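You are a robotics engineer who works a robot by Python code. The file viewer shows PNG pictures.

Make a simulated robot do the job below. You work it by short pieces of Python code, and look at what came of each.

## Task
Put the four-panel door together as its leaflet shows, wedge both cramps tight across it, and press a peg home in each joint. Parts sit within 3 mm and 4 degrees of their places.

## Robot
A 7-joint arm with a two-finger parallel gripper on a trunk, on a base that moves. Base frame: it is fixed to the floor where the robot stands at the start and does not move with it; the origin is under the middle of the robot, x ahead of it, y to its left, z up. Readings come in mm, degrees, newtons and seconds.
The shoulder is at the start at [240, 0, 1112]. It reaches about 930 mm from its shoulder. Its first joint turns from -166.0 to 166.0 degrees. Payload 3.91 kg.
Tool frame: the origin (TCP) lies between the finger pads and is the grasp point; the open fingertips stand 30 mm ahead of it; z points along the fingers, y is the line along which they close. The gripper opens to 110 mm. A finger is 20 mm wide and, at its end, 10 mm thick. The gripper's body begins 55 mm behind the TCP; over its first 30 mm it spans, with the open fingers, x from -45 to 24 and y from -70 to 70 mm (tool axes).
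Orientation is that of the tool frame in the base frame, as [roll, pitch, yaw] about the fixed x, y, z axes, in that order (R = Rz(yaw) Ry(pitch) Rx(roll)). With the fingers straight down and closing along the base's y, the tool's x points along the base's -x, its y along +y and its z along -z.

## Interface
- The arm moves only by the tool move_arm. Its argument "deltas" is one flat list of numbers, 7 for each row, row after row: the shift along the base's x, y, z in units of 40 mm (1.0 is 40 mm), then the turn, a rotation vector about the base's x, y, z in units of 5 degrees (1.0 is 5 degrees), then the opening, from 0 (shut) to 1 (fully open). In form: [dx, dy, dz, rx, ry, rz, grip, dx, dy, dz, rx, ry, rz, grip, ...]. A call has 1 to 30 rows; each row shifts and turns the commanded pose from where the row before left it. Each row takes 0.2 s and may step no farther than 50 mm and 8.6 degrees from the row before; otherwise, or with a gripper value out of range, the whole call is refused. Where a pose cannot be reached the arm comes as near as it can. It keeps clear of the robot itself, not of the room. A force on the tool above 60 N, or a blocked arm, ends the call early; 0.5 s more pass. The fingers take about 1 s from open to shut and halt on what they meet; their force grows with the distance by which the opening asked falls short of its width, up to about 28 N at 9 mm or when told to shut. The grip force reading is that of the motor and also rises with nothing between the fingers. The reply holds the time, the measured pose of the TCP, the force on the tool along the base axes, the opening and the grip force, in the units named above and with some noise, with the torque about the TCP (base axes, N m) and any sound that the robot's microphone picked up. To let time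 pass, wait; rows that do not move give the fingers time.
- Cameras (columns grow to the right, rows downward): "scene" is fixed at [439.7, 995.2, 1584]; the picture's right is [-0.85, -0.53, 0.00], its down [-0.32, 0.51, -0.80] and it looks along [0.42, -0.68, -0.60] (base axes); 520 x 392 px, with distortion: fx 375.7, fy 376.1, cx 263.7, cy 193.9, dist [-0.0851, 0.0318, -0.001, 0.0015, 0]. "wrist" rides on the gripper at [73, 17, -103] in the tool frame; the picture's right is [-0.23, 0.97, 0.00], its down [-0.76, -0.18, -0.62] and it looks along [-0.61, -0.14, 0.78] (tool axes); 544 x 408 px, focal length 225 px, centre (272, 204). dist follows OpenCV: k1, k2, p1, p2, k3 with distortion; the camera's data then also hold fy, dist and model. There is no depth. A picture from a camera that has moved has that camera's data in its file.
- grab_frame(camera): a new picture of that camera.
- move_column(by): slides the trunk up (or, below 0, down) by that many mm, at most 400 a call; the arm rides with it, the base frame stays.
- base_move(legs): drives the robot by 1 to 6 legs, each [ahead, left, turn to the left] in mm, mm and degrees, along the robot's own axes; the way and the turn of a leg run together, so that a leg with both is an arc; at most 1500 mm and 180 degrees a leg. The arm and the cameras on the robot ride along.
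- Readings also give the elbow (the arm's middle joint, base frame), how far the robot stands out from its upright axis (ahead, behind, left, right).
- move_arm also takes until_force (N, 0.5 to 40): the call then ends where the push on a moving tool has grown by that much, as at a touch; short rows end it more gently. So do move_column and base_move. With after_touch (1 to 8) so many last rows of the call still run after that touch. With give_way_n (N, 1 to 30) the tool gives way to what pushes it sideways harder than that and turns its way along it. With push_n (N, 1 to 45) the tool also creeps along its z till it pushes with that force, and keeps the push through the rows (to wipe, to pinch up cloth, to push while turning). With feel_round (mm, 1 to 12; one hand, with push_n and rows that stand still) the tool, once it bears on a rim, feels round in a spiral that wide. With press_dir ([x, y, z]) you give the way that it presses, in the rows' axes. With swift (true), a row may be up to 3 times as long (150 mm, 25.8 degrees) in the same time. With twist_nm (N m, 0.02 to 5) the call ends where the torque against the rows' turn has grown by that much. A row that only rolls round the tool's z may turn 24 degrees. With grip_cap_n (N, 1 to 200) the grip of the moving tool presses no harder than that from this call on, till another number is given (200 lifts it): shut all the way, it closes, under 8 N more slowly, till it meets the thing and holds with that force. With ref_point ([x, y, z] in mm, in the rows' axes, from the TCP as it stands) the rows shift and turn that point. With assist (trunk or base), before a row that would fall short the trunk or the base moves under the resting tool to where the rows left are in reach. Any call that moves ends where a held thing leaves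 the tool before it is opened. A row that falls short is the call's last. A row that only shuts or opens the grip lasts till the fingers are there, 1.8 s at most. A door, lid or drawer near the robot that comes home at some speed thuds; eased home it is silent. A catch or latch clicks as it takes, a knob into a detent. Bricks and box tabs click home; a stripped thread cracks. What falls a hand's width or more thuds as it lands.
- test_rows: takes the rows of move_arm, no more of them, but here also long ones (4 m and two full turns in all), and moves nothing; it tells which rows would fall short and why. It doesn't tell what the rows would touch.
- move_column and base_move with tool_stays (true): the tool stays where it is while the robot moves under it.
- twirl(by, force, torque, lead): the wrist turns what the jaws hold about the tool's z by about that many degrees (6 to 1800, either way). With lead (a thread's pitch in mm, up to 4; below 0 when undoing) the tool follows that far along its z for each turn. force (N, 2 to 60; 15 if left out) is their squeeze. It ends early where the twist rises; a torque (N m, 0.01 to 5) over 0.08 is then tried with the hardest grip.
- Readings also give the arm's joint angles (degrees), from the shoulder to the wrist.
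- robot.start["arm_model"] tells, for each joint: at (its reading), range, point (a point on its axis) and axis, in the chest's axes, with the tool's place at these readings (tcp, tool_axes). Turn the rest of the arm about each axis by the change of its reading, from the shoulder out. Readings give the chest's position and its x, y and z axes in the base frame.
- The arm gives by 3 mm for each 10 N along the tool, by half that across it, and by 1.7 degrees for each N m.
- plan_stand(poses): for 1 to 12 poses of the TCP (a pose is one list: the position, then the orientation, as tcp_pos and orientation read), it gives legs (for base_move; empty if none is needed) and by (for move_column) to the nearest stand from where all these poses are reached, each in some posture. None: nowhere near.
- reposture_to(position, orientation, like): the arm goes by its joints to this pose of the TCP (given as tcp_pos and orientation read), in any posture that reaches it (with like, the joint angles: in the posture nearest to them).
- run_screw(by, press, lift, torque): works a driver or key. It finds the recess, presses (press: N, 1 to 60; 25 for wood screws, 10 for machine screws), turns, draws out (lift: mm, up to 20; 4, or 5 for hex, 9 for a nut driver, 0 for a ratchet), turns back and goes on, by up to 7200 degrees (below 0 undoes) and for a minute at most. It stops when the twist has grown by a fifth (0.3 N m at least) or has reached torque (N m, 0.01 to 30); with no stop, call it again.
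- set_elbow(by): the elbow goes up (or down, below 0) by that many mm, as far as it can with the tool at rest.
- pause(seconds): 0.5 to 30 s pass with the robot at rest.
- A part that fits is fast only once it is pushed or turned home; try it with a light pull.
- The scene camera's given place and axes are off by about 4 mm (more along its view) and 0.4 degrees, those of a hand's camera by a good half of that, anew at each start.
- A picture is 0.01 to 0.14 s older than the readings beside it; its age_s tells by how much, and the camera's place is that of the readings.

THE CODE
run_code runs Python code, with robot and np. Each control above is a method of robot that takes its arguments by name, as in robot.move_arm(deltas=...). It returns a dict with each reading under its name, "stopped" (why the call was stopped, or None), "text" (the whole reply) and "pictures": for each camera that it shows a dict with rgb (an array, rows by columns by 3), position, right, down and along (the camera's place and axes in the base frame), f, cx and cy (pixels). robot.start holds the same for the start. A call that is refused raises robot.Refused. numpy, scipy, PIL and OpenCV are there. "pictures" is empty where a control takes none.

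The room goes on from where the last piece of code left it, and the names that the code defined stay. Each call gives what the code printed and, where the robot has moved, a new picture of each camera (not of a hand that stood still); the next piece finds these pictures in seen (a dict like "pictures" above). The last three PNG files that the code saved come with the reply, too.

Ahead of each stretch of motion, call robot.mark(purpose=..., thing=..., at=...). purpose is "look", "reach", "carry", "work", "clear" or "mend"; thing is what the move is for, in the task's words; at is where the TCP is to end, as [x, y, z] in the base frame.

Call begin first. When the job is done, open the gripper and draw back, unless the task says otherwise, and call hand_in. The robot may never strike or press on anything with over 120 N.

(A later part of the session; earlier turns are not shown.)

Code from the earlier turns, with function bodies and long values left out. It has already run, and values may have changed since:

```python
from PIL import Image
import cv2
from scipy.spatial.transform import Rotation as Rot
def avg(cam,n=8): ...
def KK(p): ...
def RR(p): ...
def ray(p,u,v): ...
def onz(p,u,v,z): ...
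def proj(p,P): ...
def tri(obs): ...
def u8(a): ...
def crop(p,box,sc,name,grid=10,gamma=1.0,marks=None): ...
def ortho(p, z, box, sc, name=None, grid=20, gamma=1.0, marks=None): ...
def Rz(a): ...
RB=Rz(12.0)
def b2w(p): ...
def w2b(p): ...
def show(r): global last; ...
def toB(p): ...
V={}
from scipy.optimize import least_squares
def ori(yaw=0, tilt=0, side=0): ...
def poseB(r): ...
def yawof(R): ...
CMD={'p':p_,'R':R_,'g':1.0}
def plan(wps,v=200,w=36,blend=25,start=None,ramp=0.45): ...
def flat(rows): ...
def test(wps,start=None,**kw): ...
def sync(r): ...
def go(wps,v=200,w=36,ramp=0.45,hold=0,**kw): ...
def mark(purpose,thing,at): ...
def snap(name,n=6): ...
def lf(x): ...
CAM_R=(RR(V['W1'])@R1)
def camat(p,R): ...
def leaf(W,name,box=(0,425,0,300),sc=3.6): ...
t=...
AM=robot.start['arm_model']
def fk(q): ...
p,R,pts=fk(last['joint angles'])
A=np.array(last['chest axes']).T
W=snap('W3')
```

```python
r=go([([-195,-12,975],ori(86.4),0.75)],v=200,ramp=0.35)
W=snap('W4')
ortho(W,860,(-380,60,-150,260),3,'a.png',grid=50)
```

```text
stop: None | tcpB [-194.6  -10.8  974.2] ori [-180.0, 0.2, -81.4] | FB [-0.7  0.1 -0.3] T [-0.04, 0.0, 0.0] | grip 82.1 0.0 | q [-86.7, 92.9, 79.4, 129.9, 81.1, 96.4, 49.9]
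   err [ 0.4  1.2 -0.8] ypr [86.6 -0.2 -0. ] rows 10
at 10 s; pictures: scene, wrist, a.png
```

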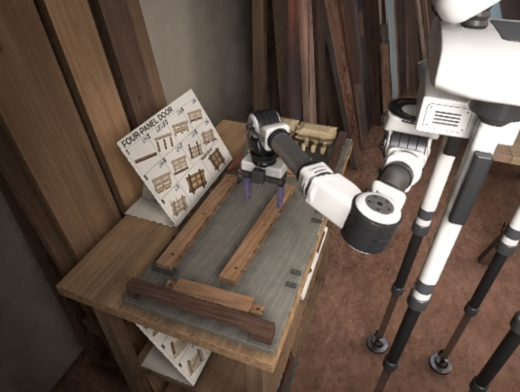

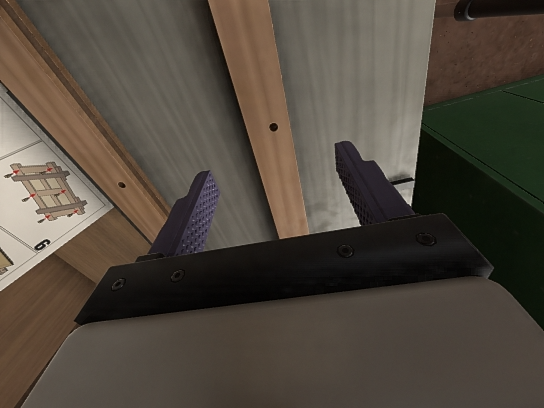

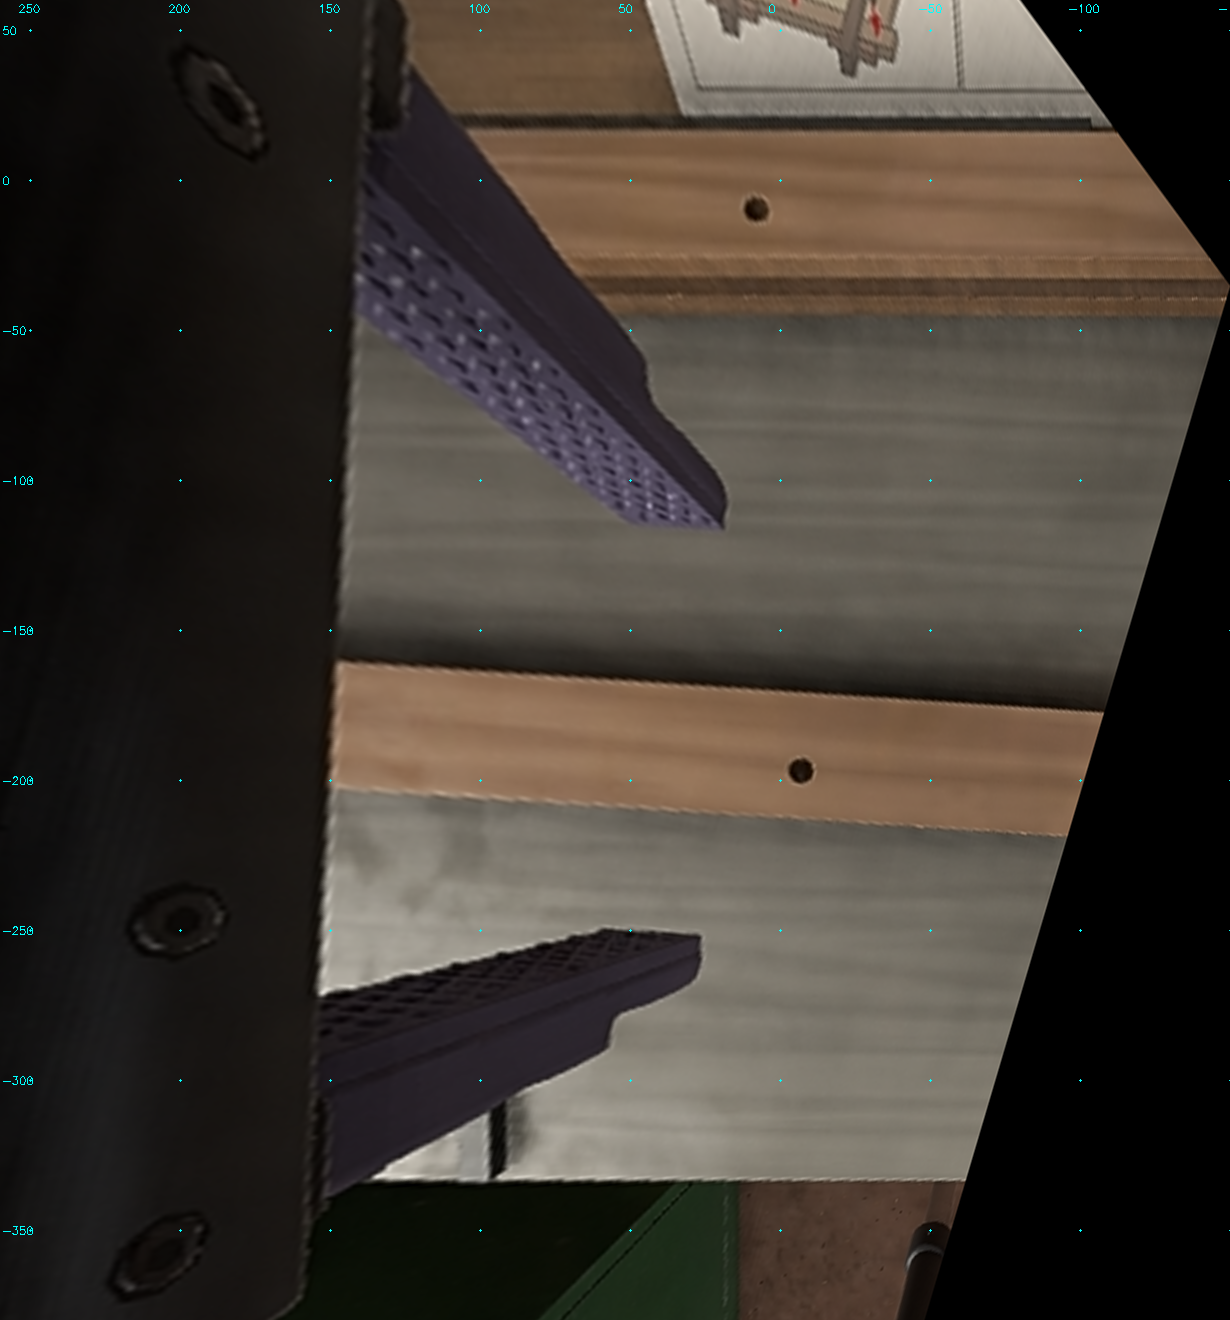

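```python
for k in ('W1','W2','W3','W4'):
    p,R=V[k]['pose']; print(k,(R.T@(V[k]['position']-p)).round(2),np.degrees(Rot.from_matrix((RR(V[k])@R)@CAM_R.T).as_rotvec()).round(2))
p,R=poseB(robot.start);print((R.T@(V['W0']['position']-p)).round(2))
def hole(W,x,y,z,rad=4.3,win=9,dbg=None):
    sc=8
    o=ortho(W,z,(x-win,x+win,y-win,y+win),sc,grid=0).astype(float)
    g=o[...,0]
    bg=np.median(np.r_[g[0],g[-1],g[:,0],g[:,-1]])
    d=np.clip((bg-g)/bg,0,0.45)
    yy,xx=np.mgrid[:g.shape[0],:g.shape[1]]
    gs=cv2.GaussianBlur(d,(0,0),2)
    ker=np.zeros((int(rad*sc*2+17)|1,)*2); c=ker.shape[0]//2; rr=np.hypot(*(np.mgrid[:ker.shape[0],:ker.shape[0]]-c))
    ker[rr<=rad*sc]=1; ker[(rr>rad*sc)&(rr<rad*sc+8)]=-1
    m=cv2.filter2D(gs,-1,ker,borderType=cv2.BORDER_CONSTANT); i,j=np.unravel_index(m.argmax(),m.shape)
    w=(np.hypot(yy-i,xx-j)<rad*sc+10)*np.clip(d-0.1,0,0.25)
    i2=(w*yy).sum()/w.sum(); j2=(w*xx).sum()/w.sum()
    P=np.array([x+win-i2/sc,y+win-j2/sc,z])
    if dbg is not None:
        t=u8(o).copy(); cv2.circle(t,(int(round(j2)),int(round(i2))),int(rad*sc),(0,255,0),1); dbg.append(t)
    return P,proj(W,P)[0]
OBS=[];dbg=[]
for k,n,x,y in [('W1','F0',-10,3),('W1','L0',-196,-11),('W1','L-',-207,-189),('W3','F0',-6,5),('W3','F-',-6,-175),('W4','F0',-9,8),('W4','L0',-197,-7),('S0','F0',-1,0),('S0','F-',-1,-180),('S0','F+',0,180),('S0','L+',-177,166),('S0','L0',-190,-14),('W0','L0',-196,-11),('W0','F0',-9,3)]:
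    P,uv=hole(V[k],x,y,860,dbg=dbg); OBS.append((k,n,uv)); print(k,n,P.round(2),uv.round(2))
Image.fromarray(np.vstack([np.hstack(dbg[:7]),np.hstack(dbg[7:14])])).save('a.png')
crop(V['W4'],(170,125,390,225),7,'b.png',grid=5,gamma=0.7)
crop(V['W1'],(160,120,400,220),6.5,'c.png',grid=5,gamma=0.7)
```

```text
W1 [  74.3    17.73 -101.27] [-0.  0.  0.]
W2 [  74.33   15.64 -103.69] [ 0.02 -0.03 -0.03]
W3 [  74.59   16.72 -101.95] [ 0.06  0.04 -0.01]
W4 [  72.69   19.24 -102.75] [ 0.06 -0.02  0.08]
[  72.98   17.7  -103.07]
W1 F0 [-10.24   3.18 860.  ] [480.85 208.32]
W1 L0 [-195.78  -11.    860.  ] [509.9  125.04]
W1 L- [-207.28 -189.21  860.  ] [396.85 141.31]
W3 F0 [ -6.1    4.83 860.  ] [319.19 129.86]
W3 F- [  -6.71 -174.56  860.  ] [175.95  84.86]
W4 F0 [ -9.77   8.13 860.  ] [121.47 184.68]
W4 L0 [-196.79   -6.8   860.  ] [273.15 126.84]
S0 F0 [-9.7e-01  5.0e-01  8.6e+02] [203.4 213.2]
S0 F- [-2.1000e-01 -1.7981e+02  8.6000e+02] [227.77 180.9 ]
S0 F+ [6.000e-01 1.804e+02 8.600e+02] [172.08 253.65]
S0 L+ [-177.44  166.13  860.  ] [235.45 267.36]
S0 L0 [-189.92  -14.83  860.  ] [264.08 224.3 ]
W0 L0 [-193.68  -11.    860.  ] [540.07 229.39]
W0 F0 [ -8.93   3.32 860.  ] [530.01 270.9 ]
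at 10 s; pictures: a.png, b.png, c.png
```

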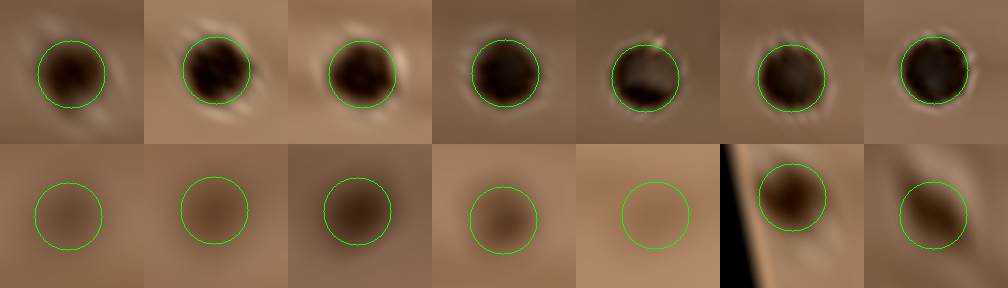

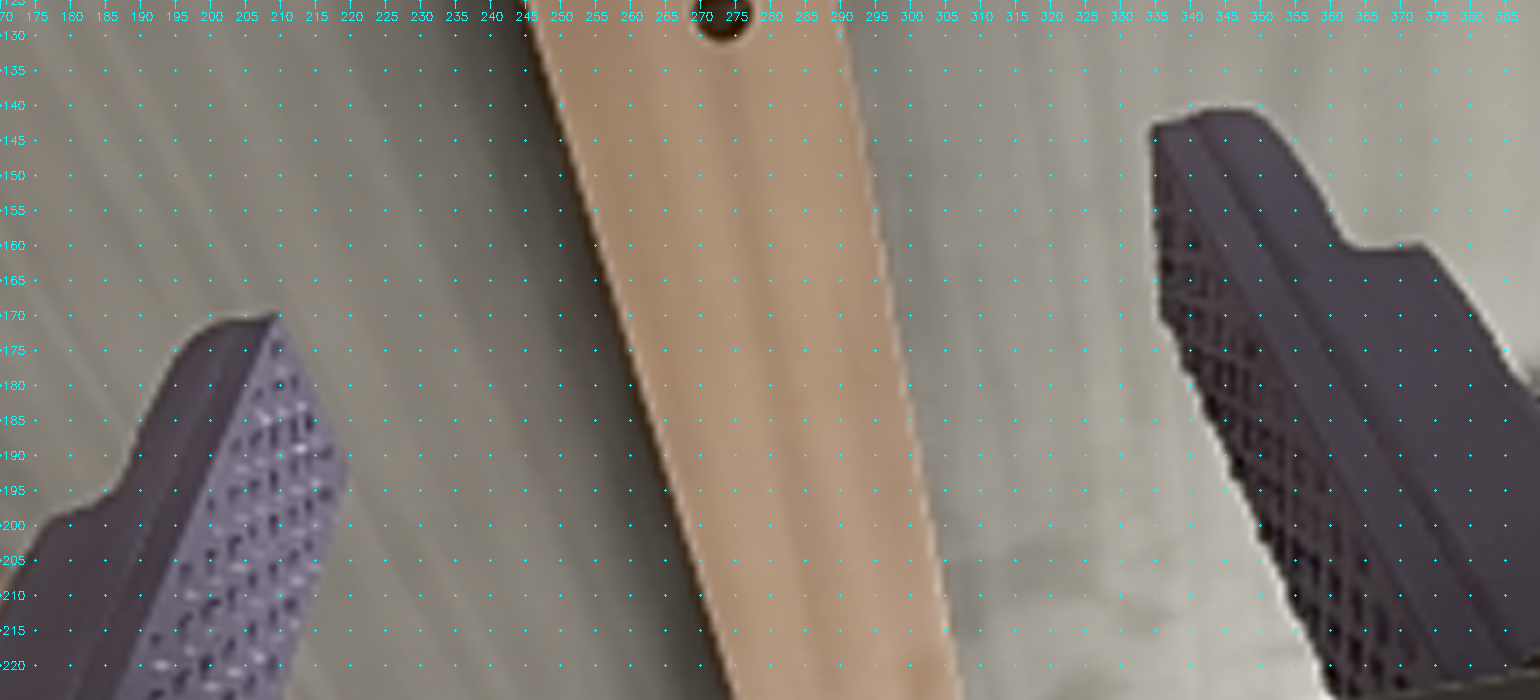

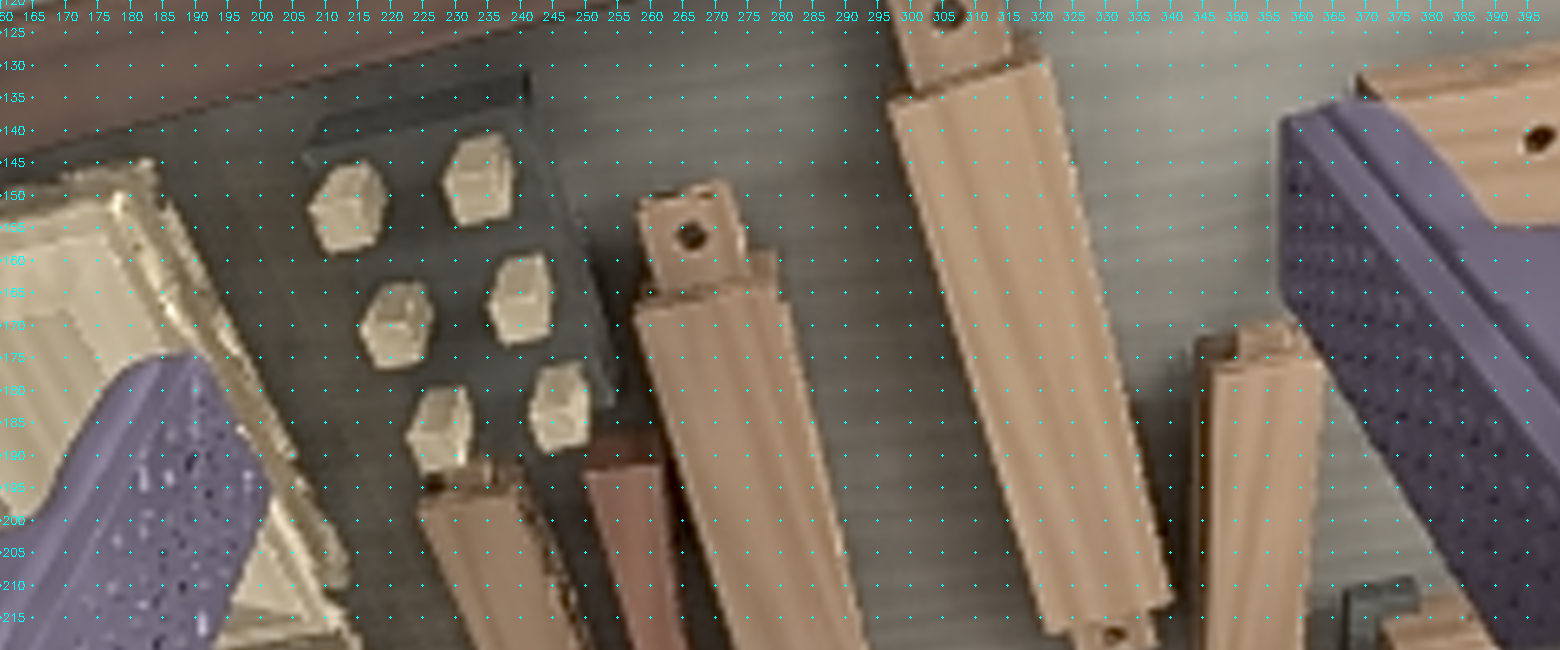

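```python
CT=np.array([73.,17.,-103.])
al=np.array([-0.61,-0.14,0.78])
Ms=[RR(V[k])@V[k]['pose'][1] for k in ('W1','W2','W3','W4')]
U_,_,Vt=np.linalg.svd(np.mean(Ms,0)); CAM_R=U_@Vt; print(CAM_R)
def toolpose(W):
    R=RR(W).T@CAM_R; return W['position']-R@CT,R
def corr(W,x):
    q=dict(W); M=RR(W); M2=Rot.from_rotvec(np.radians(x[3:6])).as_matrix()@M
    q['position']=W['position']+M.T@x[:3]; q['right'],q['down'],q['along']=M2; return q
TOOLCAM={'position':CT,'right':CAM_R[0],'down':CAM_R[1],'along':CAM_R[2],'f':225.3,'cx':272.,'cy':204.}
FING=[(82.1,1,-1,(209.3,169.8)),(82.1,-1,-1,(219.7,192)),(82.1,1,1,(334.3,143)),(82.1,-1,1,(336,170.5)),(110.2,1,-1,(190,174)),(110.2,-1,-1,(201.5,195)),(110.2,1,1,(357,138.5)),(110.2,-1,1,(357,166))]
for w,sx,sy,uv in FING: print(uv,proj(TOOLCAM,[10*sx,sy*w/2,30]).round(1))
def ba(x,verb=False):
    cw=x[:6];cs=x[6:12]; zt,Fx,Fy,Fa,Lx,Ly,La,sp,fa,fb,fz,px,py=x[12:25]
    pts={}
    for n,(X,Y,A) in {'F':(Fx,Fy,Fa),'L':(Lx,Ly,La)}.items():
        for s_,m in (('0',0),('+',1),('-',-1)):
            pts[n+s_]=np.array([X-m*sp*np.sin(np.radians(A)),Y+m*sp*np.cos(np.radians(A)),zt])
    res=[]
    for k,n,uv in OBS:
        c=corr(V[k],cs if k[0]=='S' else cw); e=proj(c,pts[n])[0]-uv+(0 if k[0]=='S' else np.array([px,py]))
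        if verb: print(k,n,e.round(2))
        res+=list(e/(0.4 if k[0]=='S' else (1.0 if k=='W0' else 0.3)))
    c=corr(TOOLCAM,cw)
    for w,sx,sy,uv in FING:
        e=proj(c,[fa*sx,sy*(w/2+fb),fz])[0]-uv+np.array([px,py])
        if verb: print('f',e.round(2))
        res+=list(e/0.7)
    res+=list(cw[:3]/1.8)+list(cw[3:]/0.2)+list(cs[:3]/3.5)+list(cs[3:]/0.3)+[(fa-10)/1.5,fb/1,(fz-30)/1,(px+0.5)/0.1,(py+0.5)/0.1]
    return np.array(res)
x0=np.r_[np.zeros(12),860,-8,5,0,-196,-9,-3.6,180,10,0,30,-.5,-.5]
sol=least_squares(ba,x0); ba(sol.x,True); print(sol.x.round(2)); print(np.sqrt(np.diag(np.linalg.inv(sol.jac.T@sol.jac))).round(2), sol.cost)
```

```text
[[-2.27198120e-01  9.73848259e-01  7.63446136e-04]
 [-7.60771667e-01 -1.76997988e-01 -6.24418276e-01]
 [-6.07953522e-01 -1.42447466e-01  7.81089773e-01]]
(209.3, 169.8) [[208.9 166.8]]
(219.7, 192) [[219.9 190.7]]
(334.3, 143) [[333.4 140.1]]
(336, 170.5) [[335.3 167.9]]
(190, 174) [[189.5 171. ]]
(201.5, 195) [[201.8 194.2]]
(357, 138.5) [[356.9 135. ]]
(357, 166) [[356.8 163.7]]
W1 F0 [-0.12  0.37]
W1 L0 [ 0.01 -0.14]
W1 L- [-0.36 -0.08]
W3 F0 [ 0.61 -0.08]
W3 F- [0.24 0.01]
W4 F0 [-0.41 -0.37]
W4 L0 [-0.06  0.11]
S0 F0 [-0.06 -0.15]
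S0 F- [ 0.28 -0.13]
S0 F+ [0.2  0.14]
S0 L+ [0.02 0.03]
S0 L0 [-0.37  0.13]
W0 L0 [ 0.82 -1.05]
W0 F0 [ 0.5  -0.27]
f [-0.22  0.38]
f [-0.03  0.78]
f [-0.26  0.13]
f [-0.15 -0.9 ]
f [0.28 0.25]
f [0.58 1.29]
f [-0.19 -0.3 ]
f [-0.14 -0.59]
[-1.9000e-01 -1.5600e+00 -3.5700e+00 -1.3000e-01  1.4000e-01 -1.9000e-01
  1.4400e+00  1.7000e+00  8.1000e-01  8.0000e-02 -2.8000e-01 -3.0000e-02
  8.6166e+02 -1.0580e+01  3.5400e+00 -3.6000e-01 -1.9771e+02 -1.0030e+01
 -3.9300e+00  1.7935e+02  9.8400e+00  1.4200e+00  3.0830e+01 -5.0000e-01
 -4.9000e-01]
[0.26 0.65 0.88 0.12 0.06 0.06 2.81 2.86 3.03 0.15 0.15 0.2  1.44 0.88
 0.66 0.17 0.4  0.6  0.19 0.57 0.19 0.32 0.85 0.1  0.1 ] 17.715283997407585
at 10 s; pictures: none, as the robot has not moved
```

```python
CW=sol.x[:6].copy(); CS=sol.x[6:12].copy()
def C(k):
    W=V[k] if isinstance(k,str) else k
    if 'dist' in W: return corr(W,CS)
    q=corr(W,CW); q['cx']=W['cx']-0.5; q['cy']=W['cy']-0.5; return q
def grip(g,n=1,**kw):
    r=robot.move_arm(deltas=[0,0,0,0,0,0,float(g)]*n,**kw); CMD['g']=g; show(r); return r
def true():
    W=toB(robot.grab_frame(camera='wrist')['pictures']['wrist']); p,R=toolpose(W); return p,R
def pt():
    p,R=true(); print('   true',p.round(2),yawof(R).round(2),'cmd',CMD['p'].round(2),yawof(CMD['R']).round(2)); return p,R
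pt()
r=go([([-192.3,-10.4,900],ori(86.1),0.62),([-192.3,-10.4,871],None,None,90)],v=150)
pt()
r=grip(0.0)
pt()
W=snap('W5')
```

```text
true [-196.82  -10.28  973.99] [ 8.666e+01 -2.200e-01 -4.000e-02] cmd [-195.  -12.  975.] [86.4  0.   0. ]
stop: None | tcpB [-190.8   -8.2  869.9] ori [179.9, 0.3, -81.6] | FB [0.4 0.5 0.3] T [0.01, -0.02, -0.01] | grip 68.1 0.1 | q [-86.9, 86.5, 94.5, 130.0, 95.7, 89.1, 50.8]
   err [ 1.5  2.2 -1.1] ypr [86.4 -0.3  0.1] rows 7
   true [-192.8    -9.54  868.19] [86.43 -0.18  0.15] cmd [-192.3  -10.4  871. ] [86.1  0.   0. ]
stop: None | tcpB [-190.9   -8.2  870. ] ori [179.9, 0.3, -81.6] | FB [-1.   0.3  0. ] T [0.06, -0.01, 0.03] | grip 41.8 28.1 | q [-86.9, 86.5, 94.5, 130.0, 95.8, 89.1, 50.8]
   true [-192.94   -9.5   868.2 ] [86.43 -0.18  0.12] cmd [-192.3  -10.4  871. ] [86.1  0.   0. ]
at 13 s; pictures: scene, wrist
```

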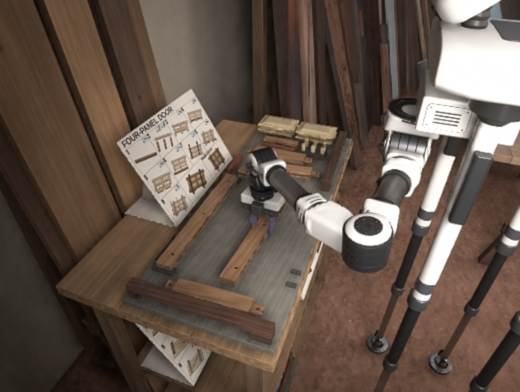

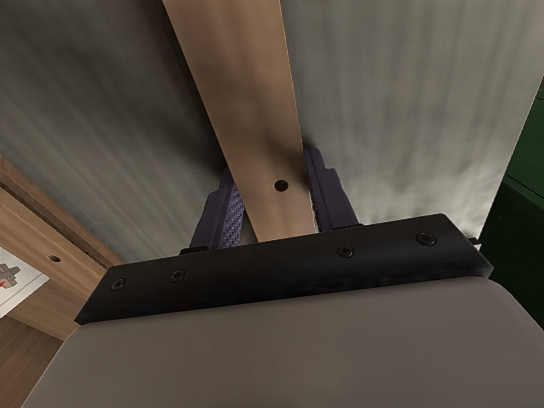

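```python
off=np.array([-1.2,1.1,-1.8]); CMD['p']=CMD['p']+off
def sync(r):
    p,R=true(); CMD['p']=p; CMD['R']=R
mark('carry','second stile',[-4,3.5,894])
wp=[([-193,-9.5,915],None,0,110),([-190,-9,935],ori(150),0),([-160,-6,935],ori(230),0),([-60,0,925],ori(269.6),0),([-4,3.5,915],None,0,120),([-4,3.5,901],None,0,60)]
test(wp,w=38,v=160)
rows,e=plan(wp,w=38,v=160); print(len(rows))
```

```text
33 rows: every row is in reach
33
at 13 s; pictures: scene, wrist
```

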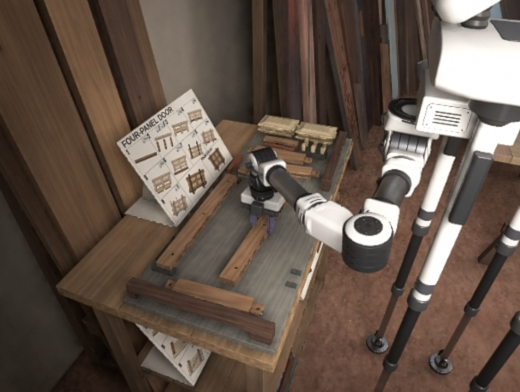

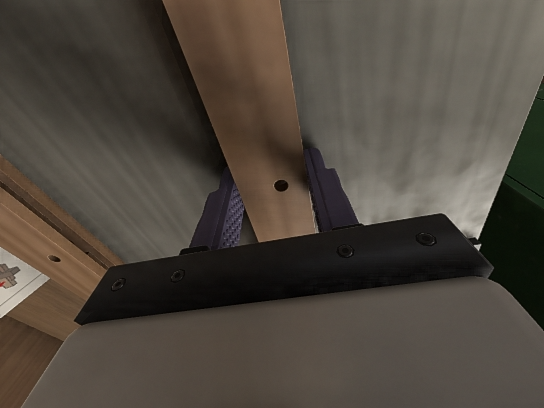

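```python
wp=[([-193,-9.5,912],None,0,120),([-190,-9,930],ori(150),0),([-160,-6,930],ori(230),0),([-50,1,922],ori(269.6),0),([-4,3.5,906],None,0,120)]
rows,e=plan(wp,w=41,v=160); print(len(rows))
r=go(wp,w=41,v=160); pt()
W=snap('W6')
```

```text
29
stop: None | tcpB [ -4.2   2.8 905.9] ori [179.8, 0.2, 101.5] | FB [ 0.5 -0.  -2.9] T [-0.01, 0.0, 0.02] | grip 41.8 28.0 | q [-62.0, 91.3, 90.9, 92.8, 88.8, 88.6, -119.9]
   err [-0.2 -0.7 -0.1] ypr [-90.5  -0.2   0.2] rows 29
   true [ -2.97   2.83 905.56] [-90.49  -0.2    0.35] cmd [ -4.    3.5 906. ] [-90.4   0.    0. ]
at 19 s; pictures: scene, wrist
```

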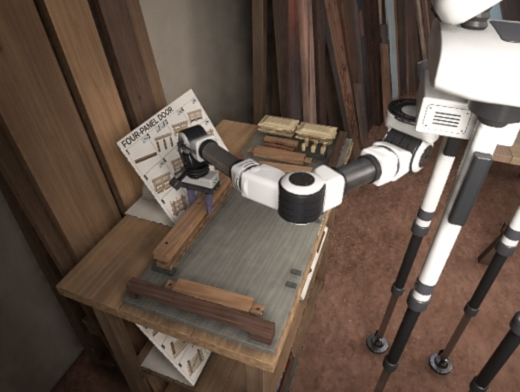

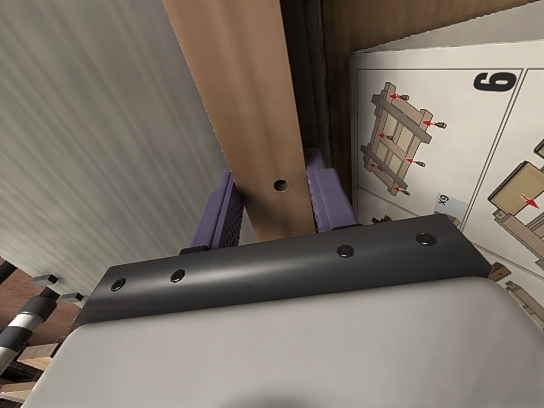

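```python
def line(d,step=3.0,g=None,tail=None,**kw):
    d=np.array(d,float); n=max(1,int(np.ceil(np.linalg.norm(d)/step))); g=CMD['g'] if g is None else g
    rows=[list(RB@d/n/40)+[0,0,0,g]]*n
    if tail: rows=rows+[list(RB@np.array(t[:3],float)/40)+[0,0,0,t[3]] for t in tail]
    r=robot.move_arm(deltas=flat(rows),**kw); CMD['g']=rows[-1][6]
    if r['stopped']: sync(r)
    else:
        CMD['p']=CMD['p']+d+(sum(np.array(t[:3],float) for t in tail) if tail else 0)
    show(r); return r
r=line([-0.5,0,-16],step=3,until_force=3); print(r['text']); pt()
```

```text
stop: stopped in row 6: the force on the tool changed by as much as was asked; the commanded pose now lies on the row's line, as far along as the tool got | tcpB [ -4.4   1.4 893.6] ori [179.8, 0.3, 101.5] | FB [-0.5  0.3 -2.2] T [-0.13, 0.01, -0.02] | grip 41.8 28.1 | q [-61.9, 90.5, 91.9, 92.9, 89.5, 87.7, -120.0]
t: 21.2
tcp_pos: [1049.4, 354.5, 893.6]
orientation: [179.8, 0.3, 101.5]
ft_force: [-0.6, 0.2, -2.2]
wrist_torque: [-0.13, 0.01, -0.02]
grip_width: 41.8
grasp_force: 28.1
joint angles: [-61.9, 90.5, 91.9, 92.9, 89.5, 87.7, -120.0]
elbow: [697.4, 436.4, 1107.5]
joints allow a turn about the tool's z of: [290.0, -50.0]
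trunk travel left (down, up): [-624.0, 58.0]
robot x, y, heading: [329.1, 49.2, 12.6]
stands out: [825.0, 340.0, 366.0, 340.0]
chest position: [468.0, 79.0, 1108.4]
chest axes: [[0.9765, 0.2154, -0.0002], [-0.2154, 0.9765, 0.0], [0.0002, 0.0001, 1.0]]
stopped in row 6: the force on the tool changed by as much as was asked; the commanded pose now lies on the row's line, as far along as the tool got
   true [ -3.65   1.05 892.23] [-90.48  -0.21   0.47] cmd [ -3.65   1.05 892.23] [-90.48  -0.21   0.47]
at 21 s; pictures: scene, wrist
```

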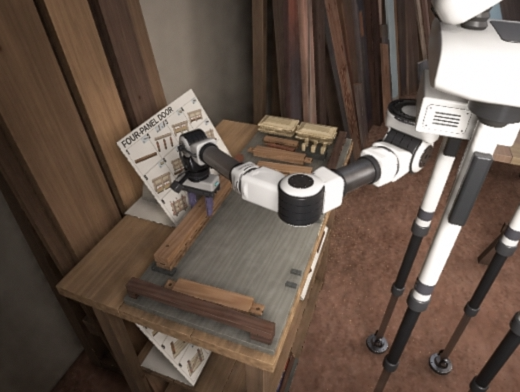

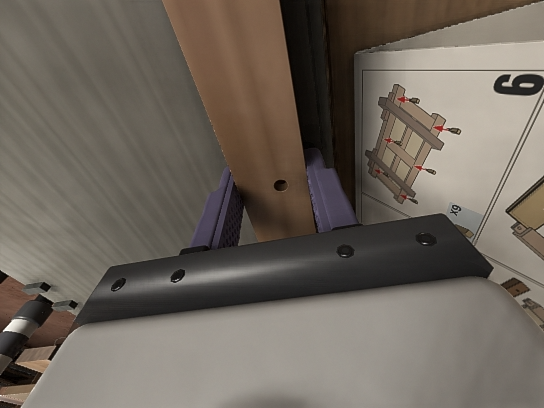

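```python
CMD['p']=np.array([-4.4,3.5,892.2]); CMD['R']=ori(269.6)
def line(d,step=3.0,g=None,tail=None,**kw):
    d=np.array(d,float); n=max(1,int(np.ceil(np.linalg.norm(d)/step))); g=CMD['g'] if g is None else g
    rows=[list(RB@d/n/40)+[0,0,0,g]]*n
    if tail: rows=rows+[list(RB@np.array(t[:3],float)/40)+[0,0,0,t[3]] for t in tail]
    r=robot.move_arm(deltas=flat(rows),**kw); CMD['g']=rows[-1][6]
    if r['stopped']:
        p,R=true(); u=d/np.linalg.norm(d); CMD['p']=CMD['p']+u*((p-CMD['p'])@u)
    else:
        CMD['p']=CMD['p']+d+(sum(np.array(t[:3],float) for t in tail) if tail else 0)
    show(r); return r
ortho(C('W1'),861,(-300,10,-560,-220),4.2,'a.png',grid=20,gamma=0.8)
ortho(C('S0'),861,(-360,70,180,380),3,'b.png',grid=20,gamma=0.8)
```

```text
at 21 s; pictures: a.png, b.png
```

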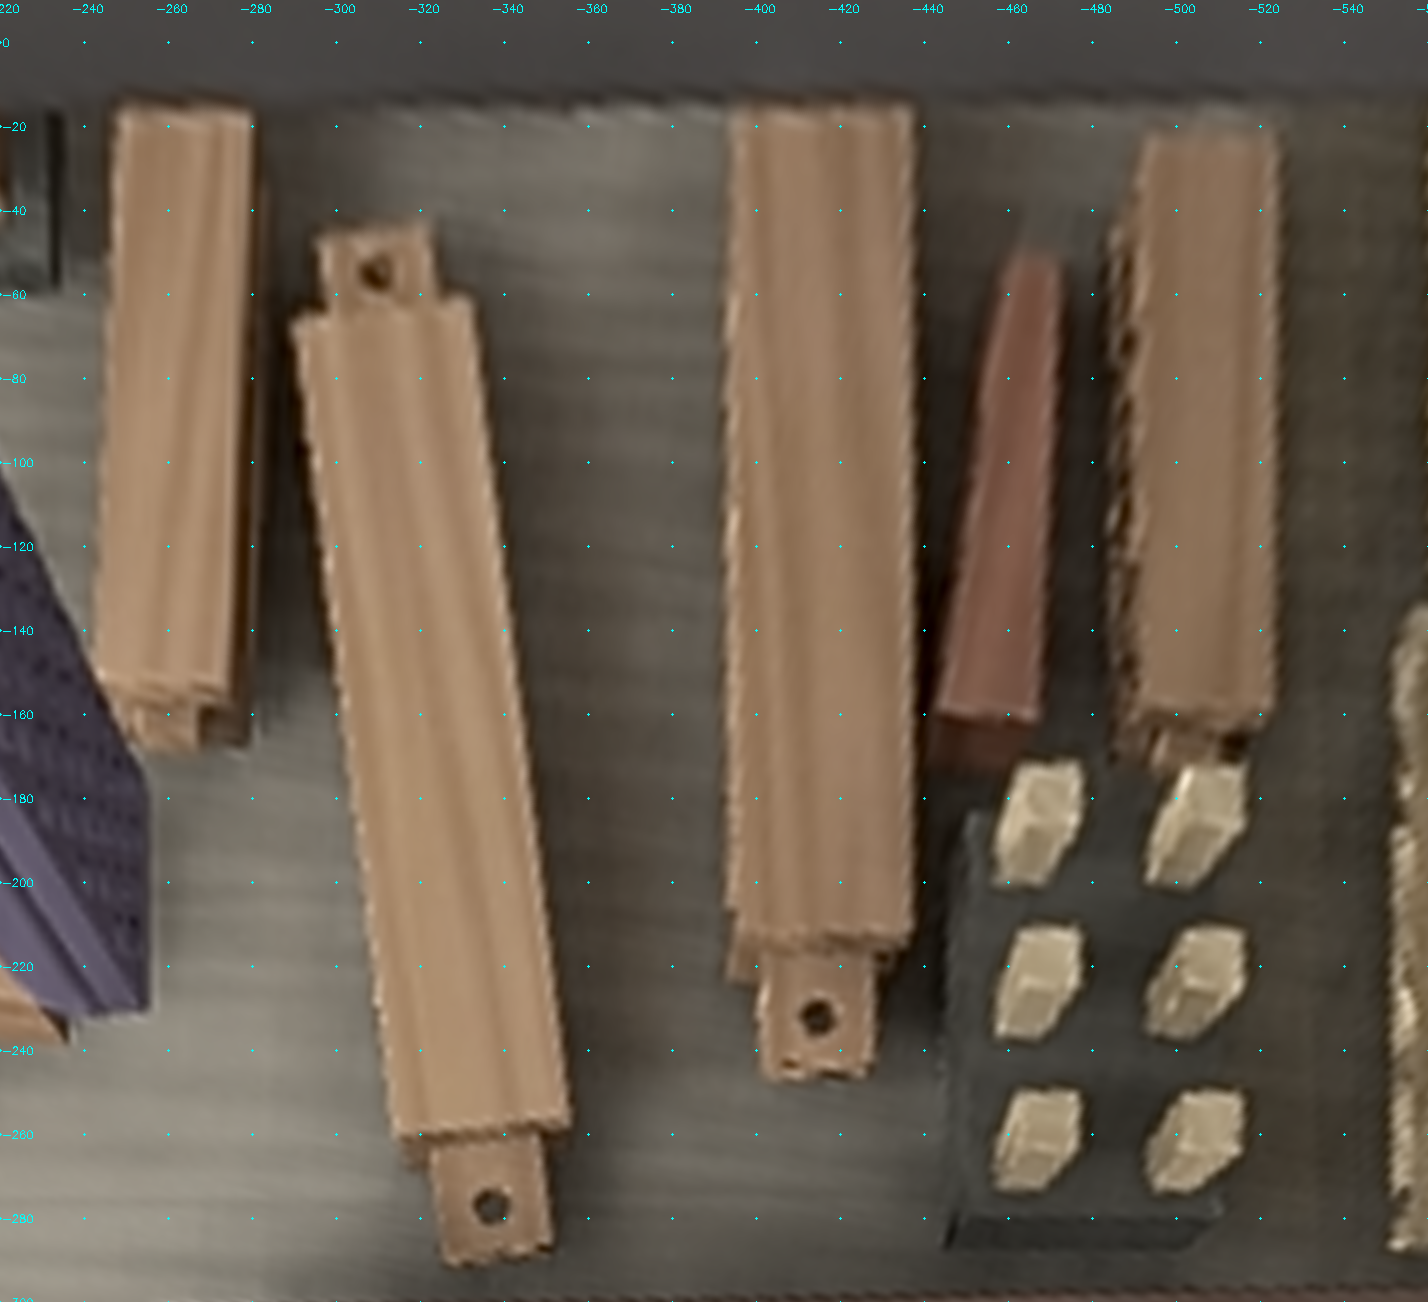

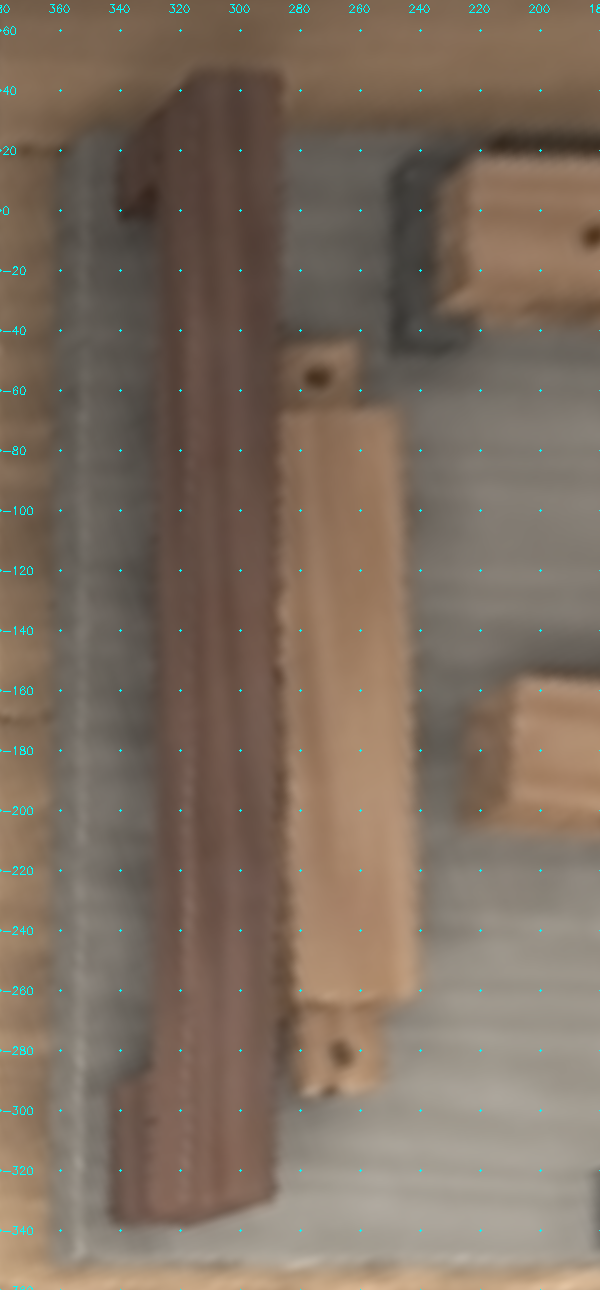

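```python
TC=C(TOOLCAM)
def onx(c,u,v,x):
    o,r=ray(c,u,v); return o+r*(x-o[0])/r[0]
for uv in [(334.3,143),(341,141),(346,140.3),(351,141.5),(356,149),(362.5,160),(373,160),(380,169),(388,180)]:
    print(uv,(onx(TC,*uv,10)-[0,41.05,0]).round(1))
for uv in [(209.3,169.8),(203,170.7),(197,173),(192,182),(187,195),(177,199.5),(170,211)]:
    print(uv,(onx(TC,*uv,10)+[0,41.05,0]).round(1))
crop(V['W4'],(320,130,450,240),9,'a.png',grid=10,gamma=0.6)
crop(V['W6'],(160,130,380,260),6,'b.png',grid=10,gamma=0.8)
```

```text
(334.3, 143) [10.   1.5 30.6]
(341, 141) [10.   5.9 31.4]
(346, 140.3) [10.   8.9 30.8]
(351, 141.5) [10.  11.1 27.8]
(356, 149) [10.  11.1 17.1]
(362.5, 160) [10.  10.6  3.8]
(373, 160) [10.  15.3  1.7]
(380, 169) [10.  15.4 -7.7]
(388, 180) [ 10.   15.4 -17.7]
(209.3, 169.8) [10.  -1.2 31. ]
(203, 170.7) [10.  -6.1 31.7]
(197, 173) [ 10.  -10.2  30.2]
(192, 182) [ 10.  -10.5  19. ]
(187, 195) [10.  -9.4  4.3]
(177, 199.5) [ 10.  -15.    1.5]
(170, 211) [ 10.  -15.5  -8.9]
at 21 s; pictures: a.png, b.png
```

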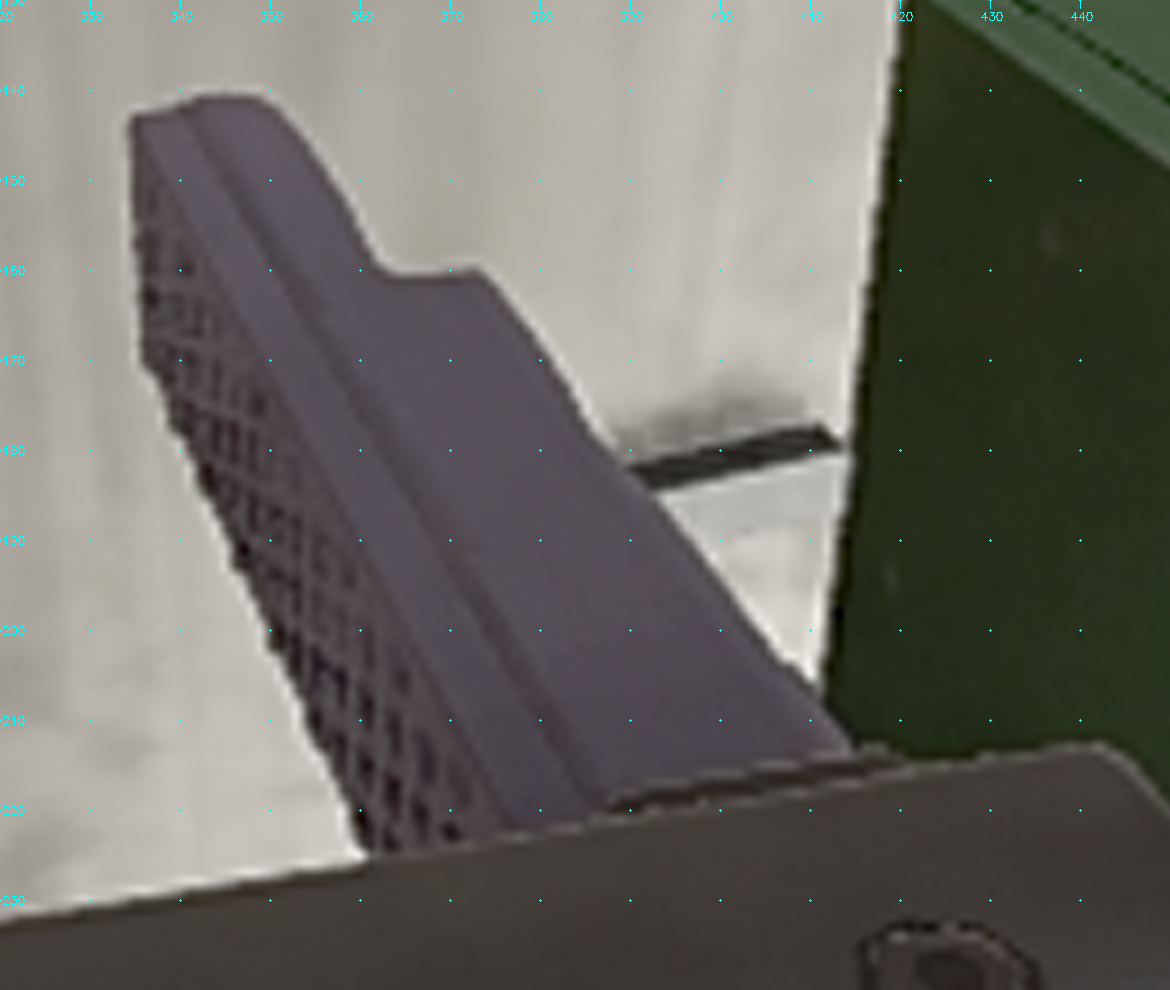

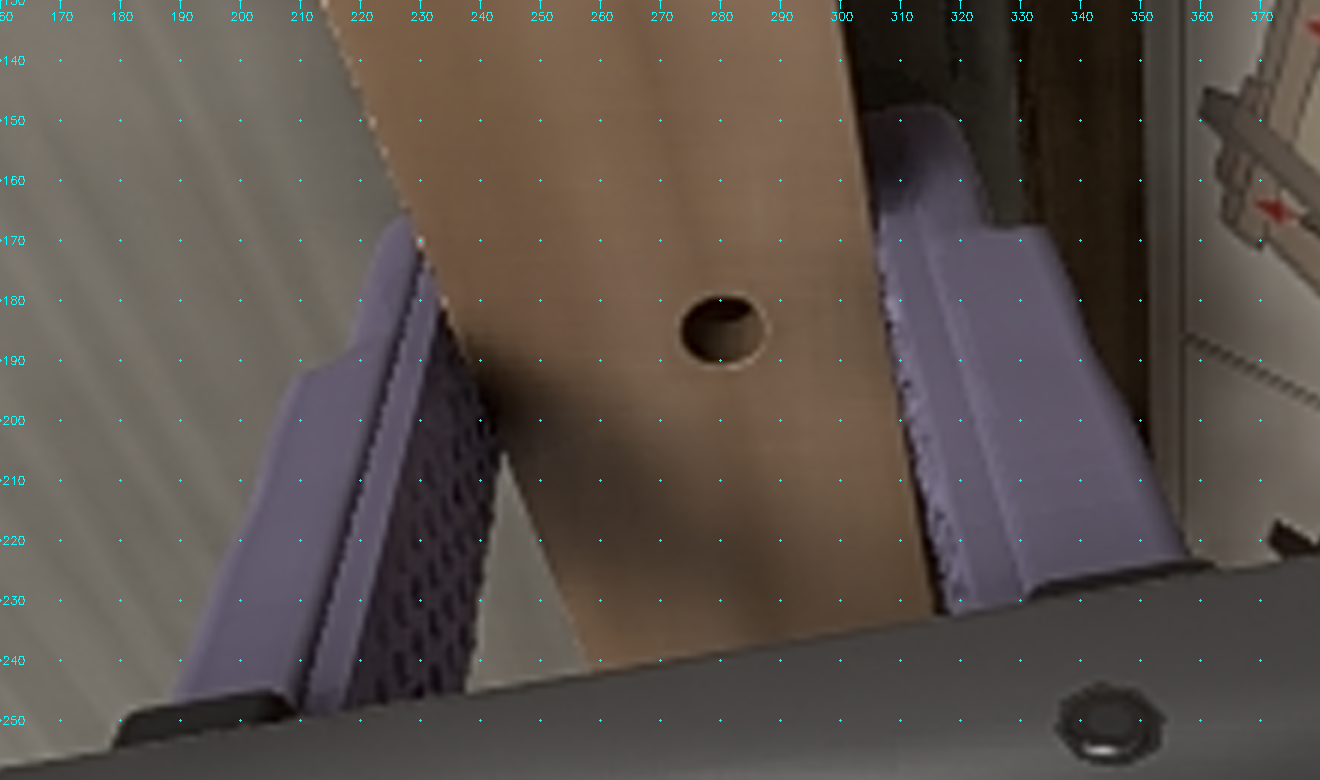

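```python
mark('clear','second stile',[-4,3.5,935])
r=grip(0.54)
mark('reach','left end rail',[-95,-415.7,870])
wp=[([-4.4,3.5,935],None,None,130),([-70,-200,985],ori(225),0.5),([-95,-415.7,975],ori(180),0.46)]
r=go(wp,v=220,w=40); pt()
W=snap('W7')
ortho(C('W7'),861,(-300,30,-620,-220),3.8,'a.png',grid=20,gamma=0.8)
```

```text
stop: None | tcpB [ -4.3   1.3 893.7] ori [179.8, 0.2, 101.5] | FB [0.5 0.4 0.3] T [-0.01, 0.01, -0.01] | grip 59.5 0.0 | q [-61.9, 90.5, 91.9, 92.8, 89.6, 87.7, -120.0]
stop: None | tcpB [ -93.7 -413.8  977. ] ori [179.9, 0.4, 12.2] | FB [ 0.3 -0.1  0. ] T [0.02, 0.0, -0.02] | grip 50.8 0.0 | q [-18.6, 96.6, 85.0, 99.8, 82.3, 93.7, -81.5]
   err [1.3 1.9 2. ] ypr [-1.798e+02 -4.000e-01  1.000e-01] rows 16
   true [ -94.26 -413.99  974.4 ] [-179.7    -0.21    0.23] cmd [ -95.  -415.7  975. ] [180.   0.   0.]
at 26 s; pictures: scene, wrist, a.png
```

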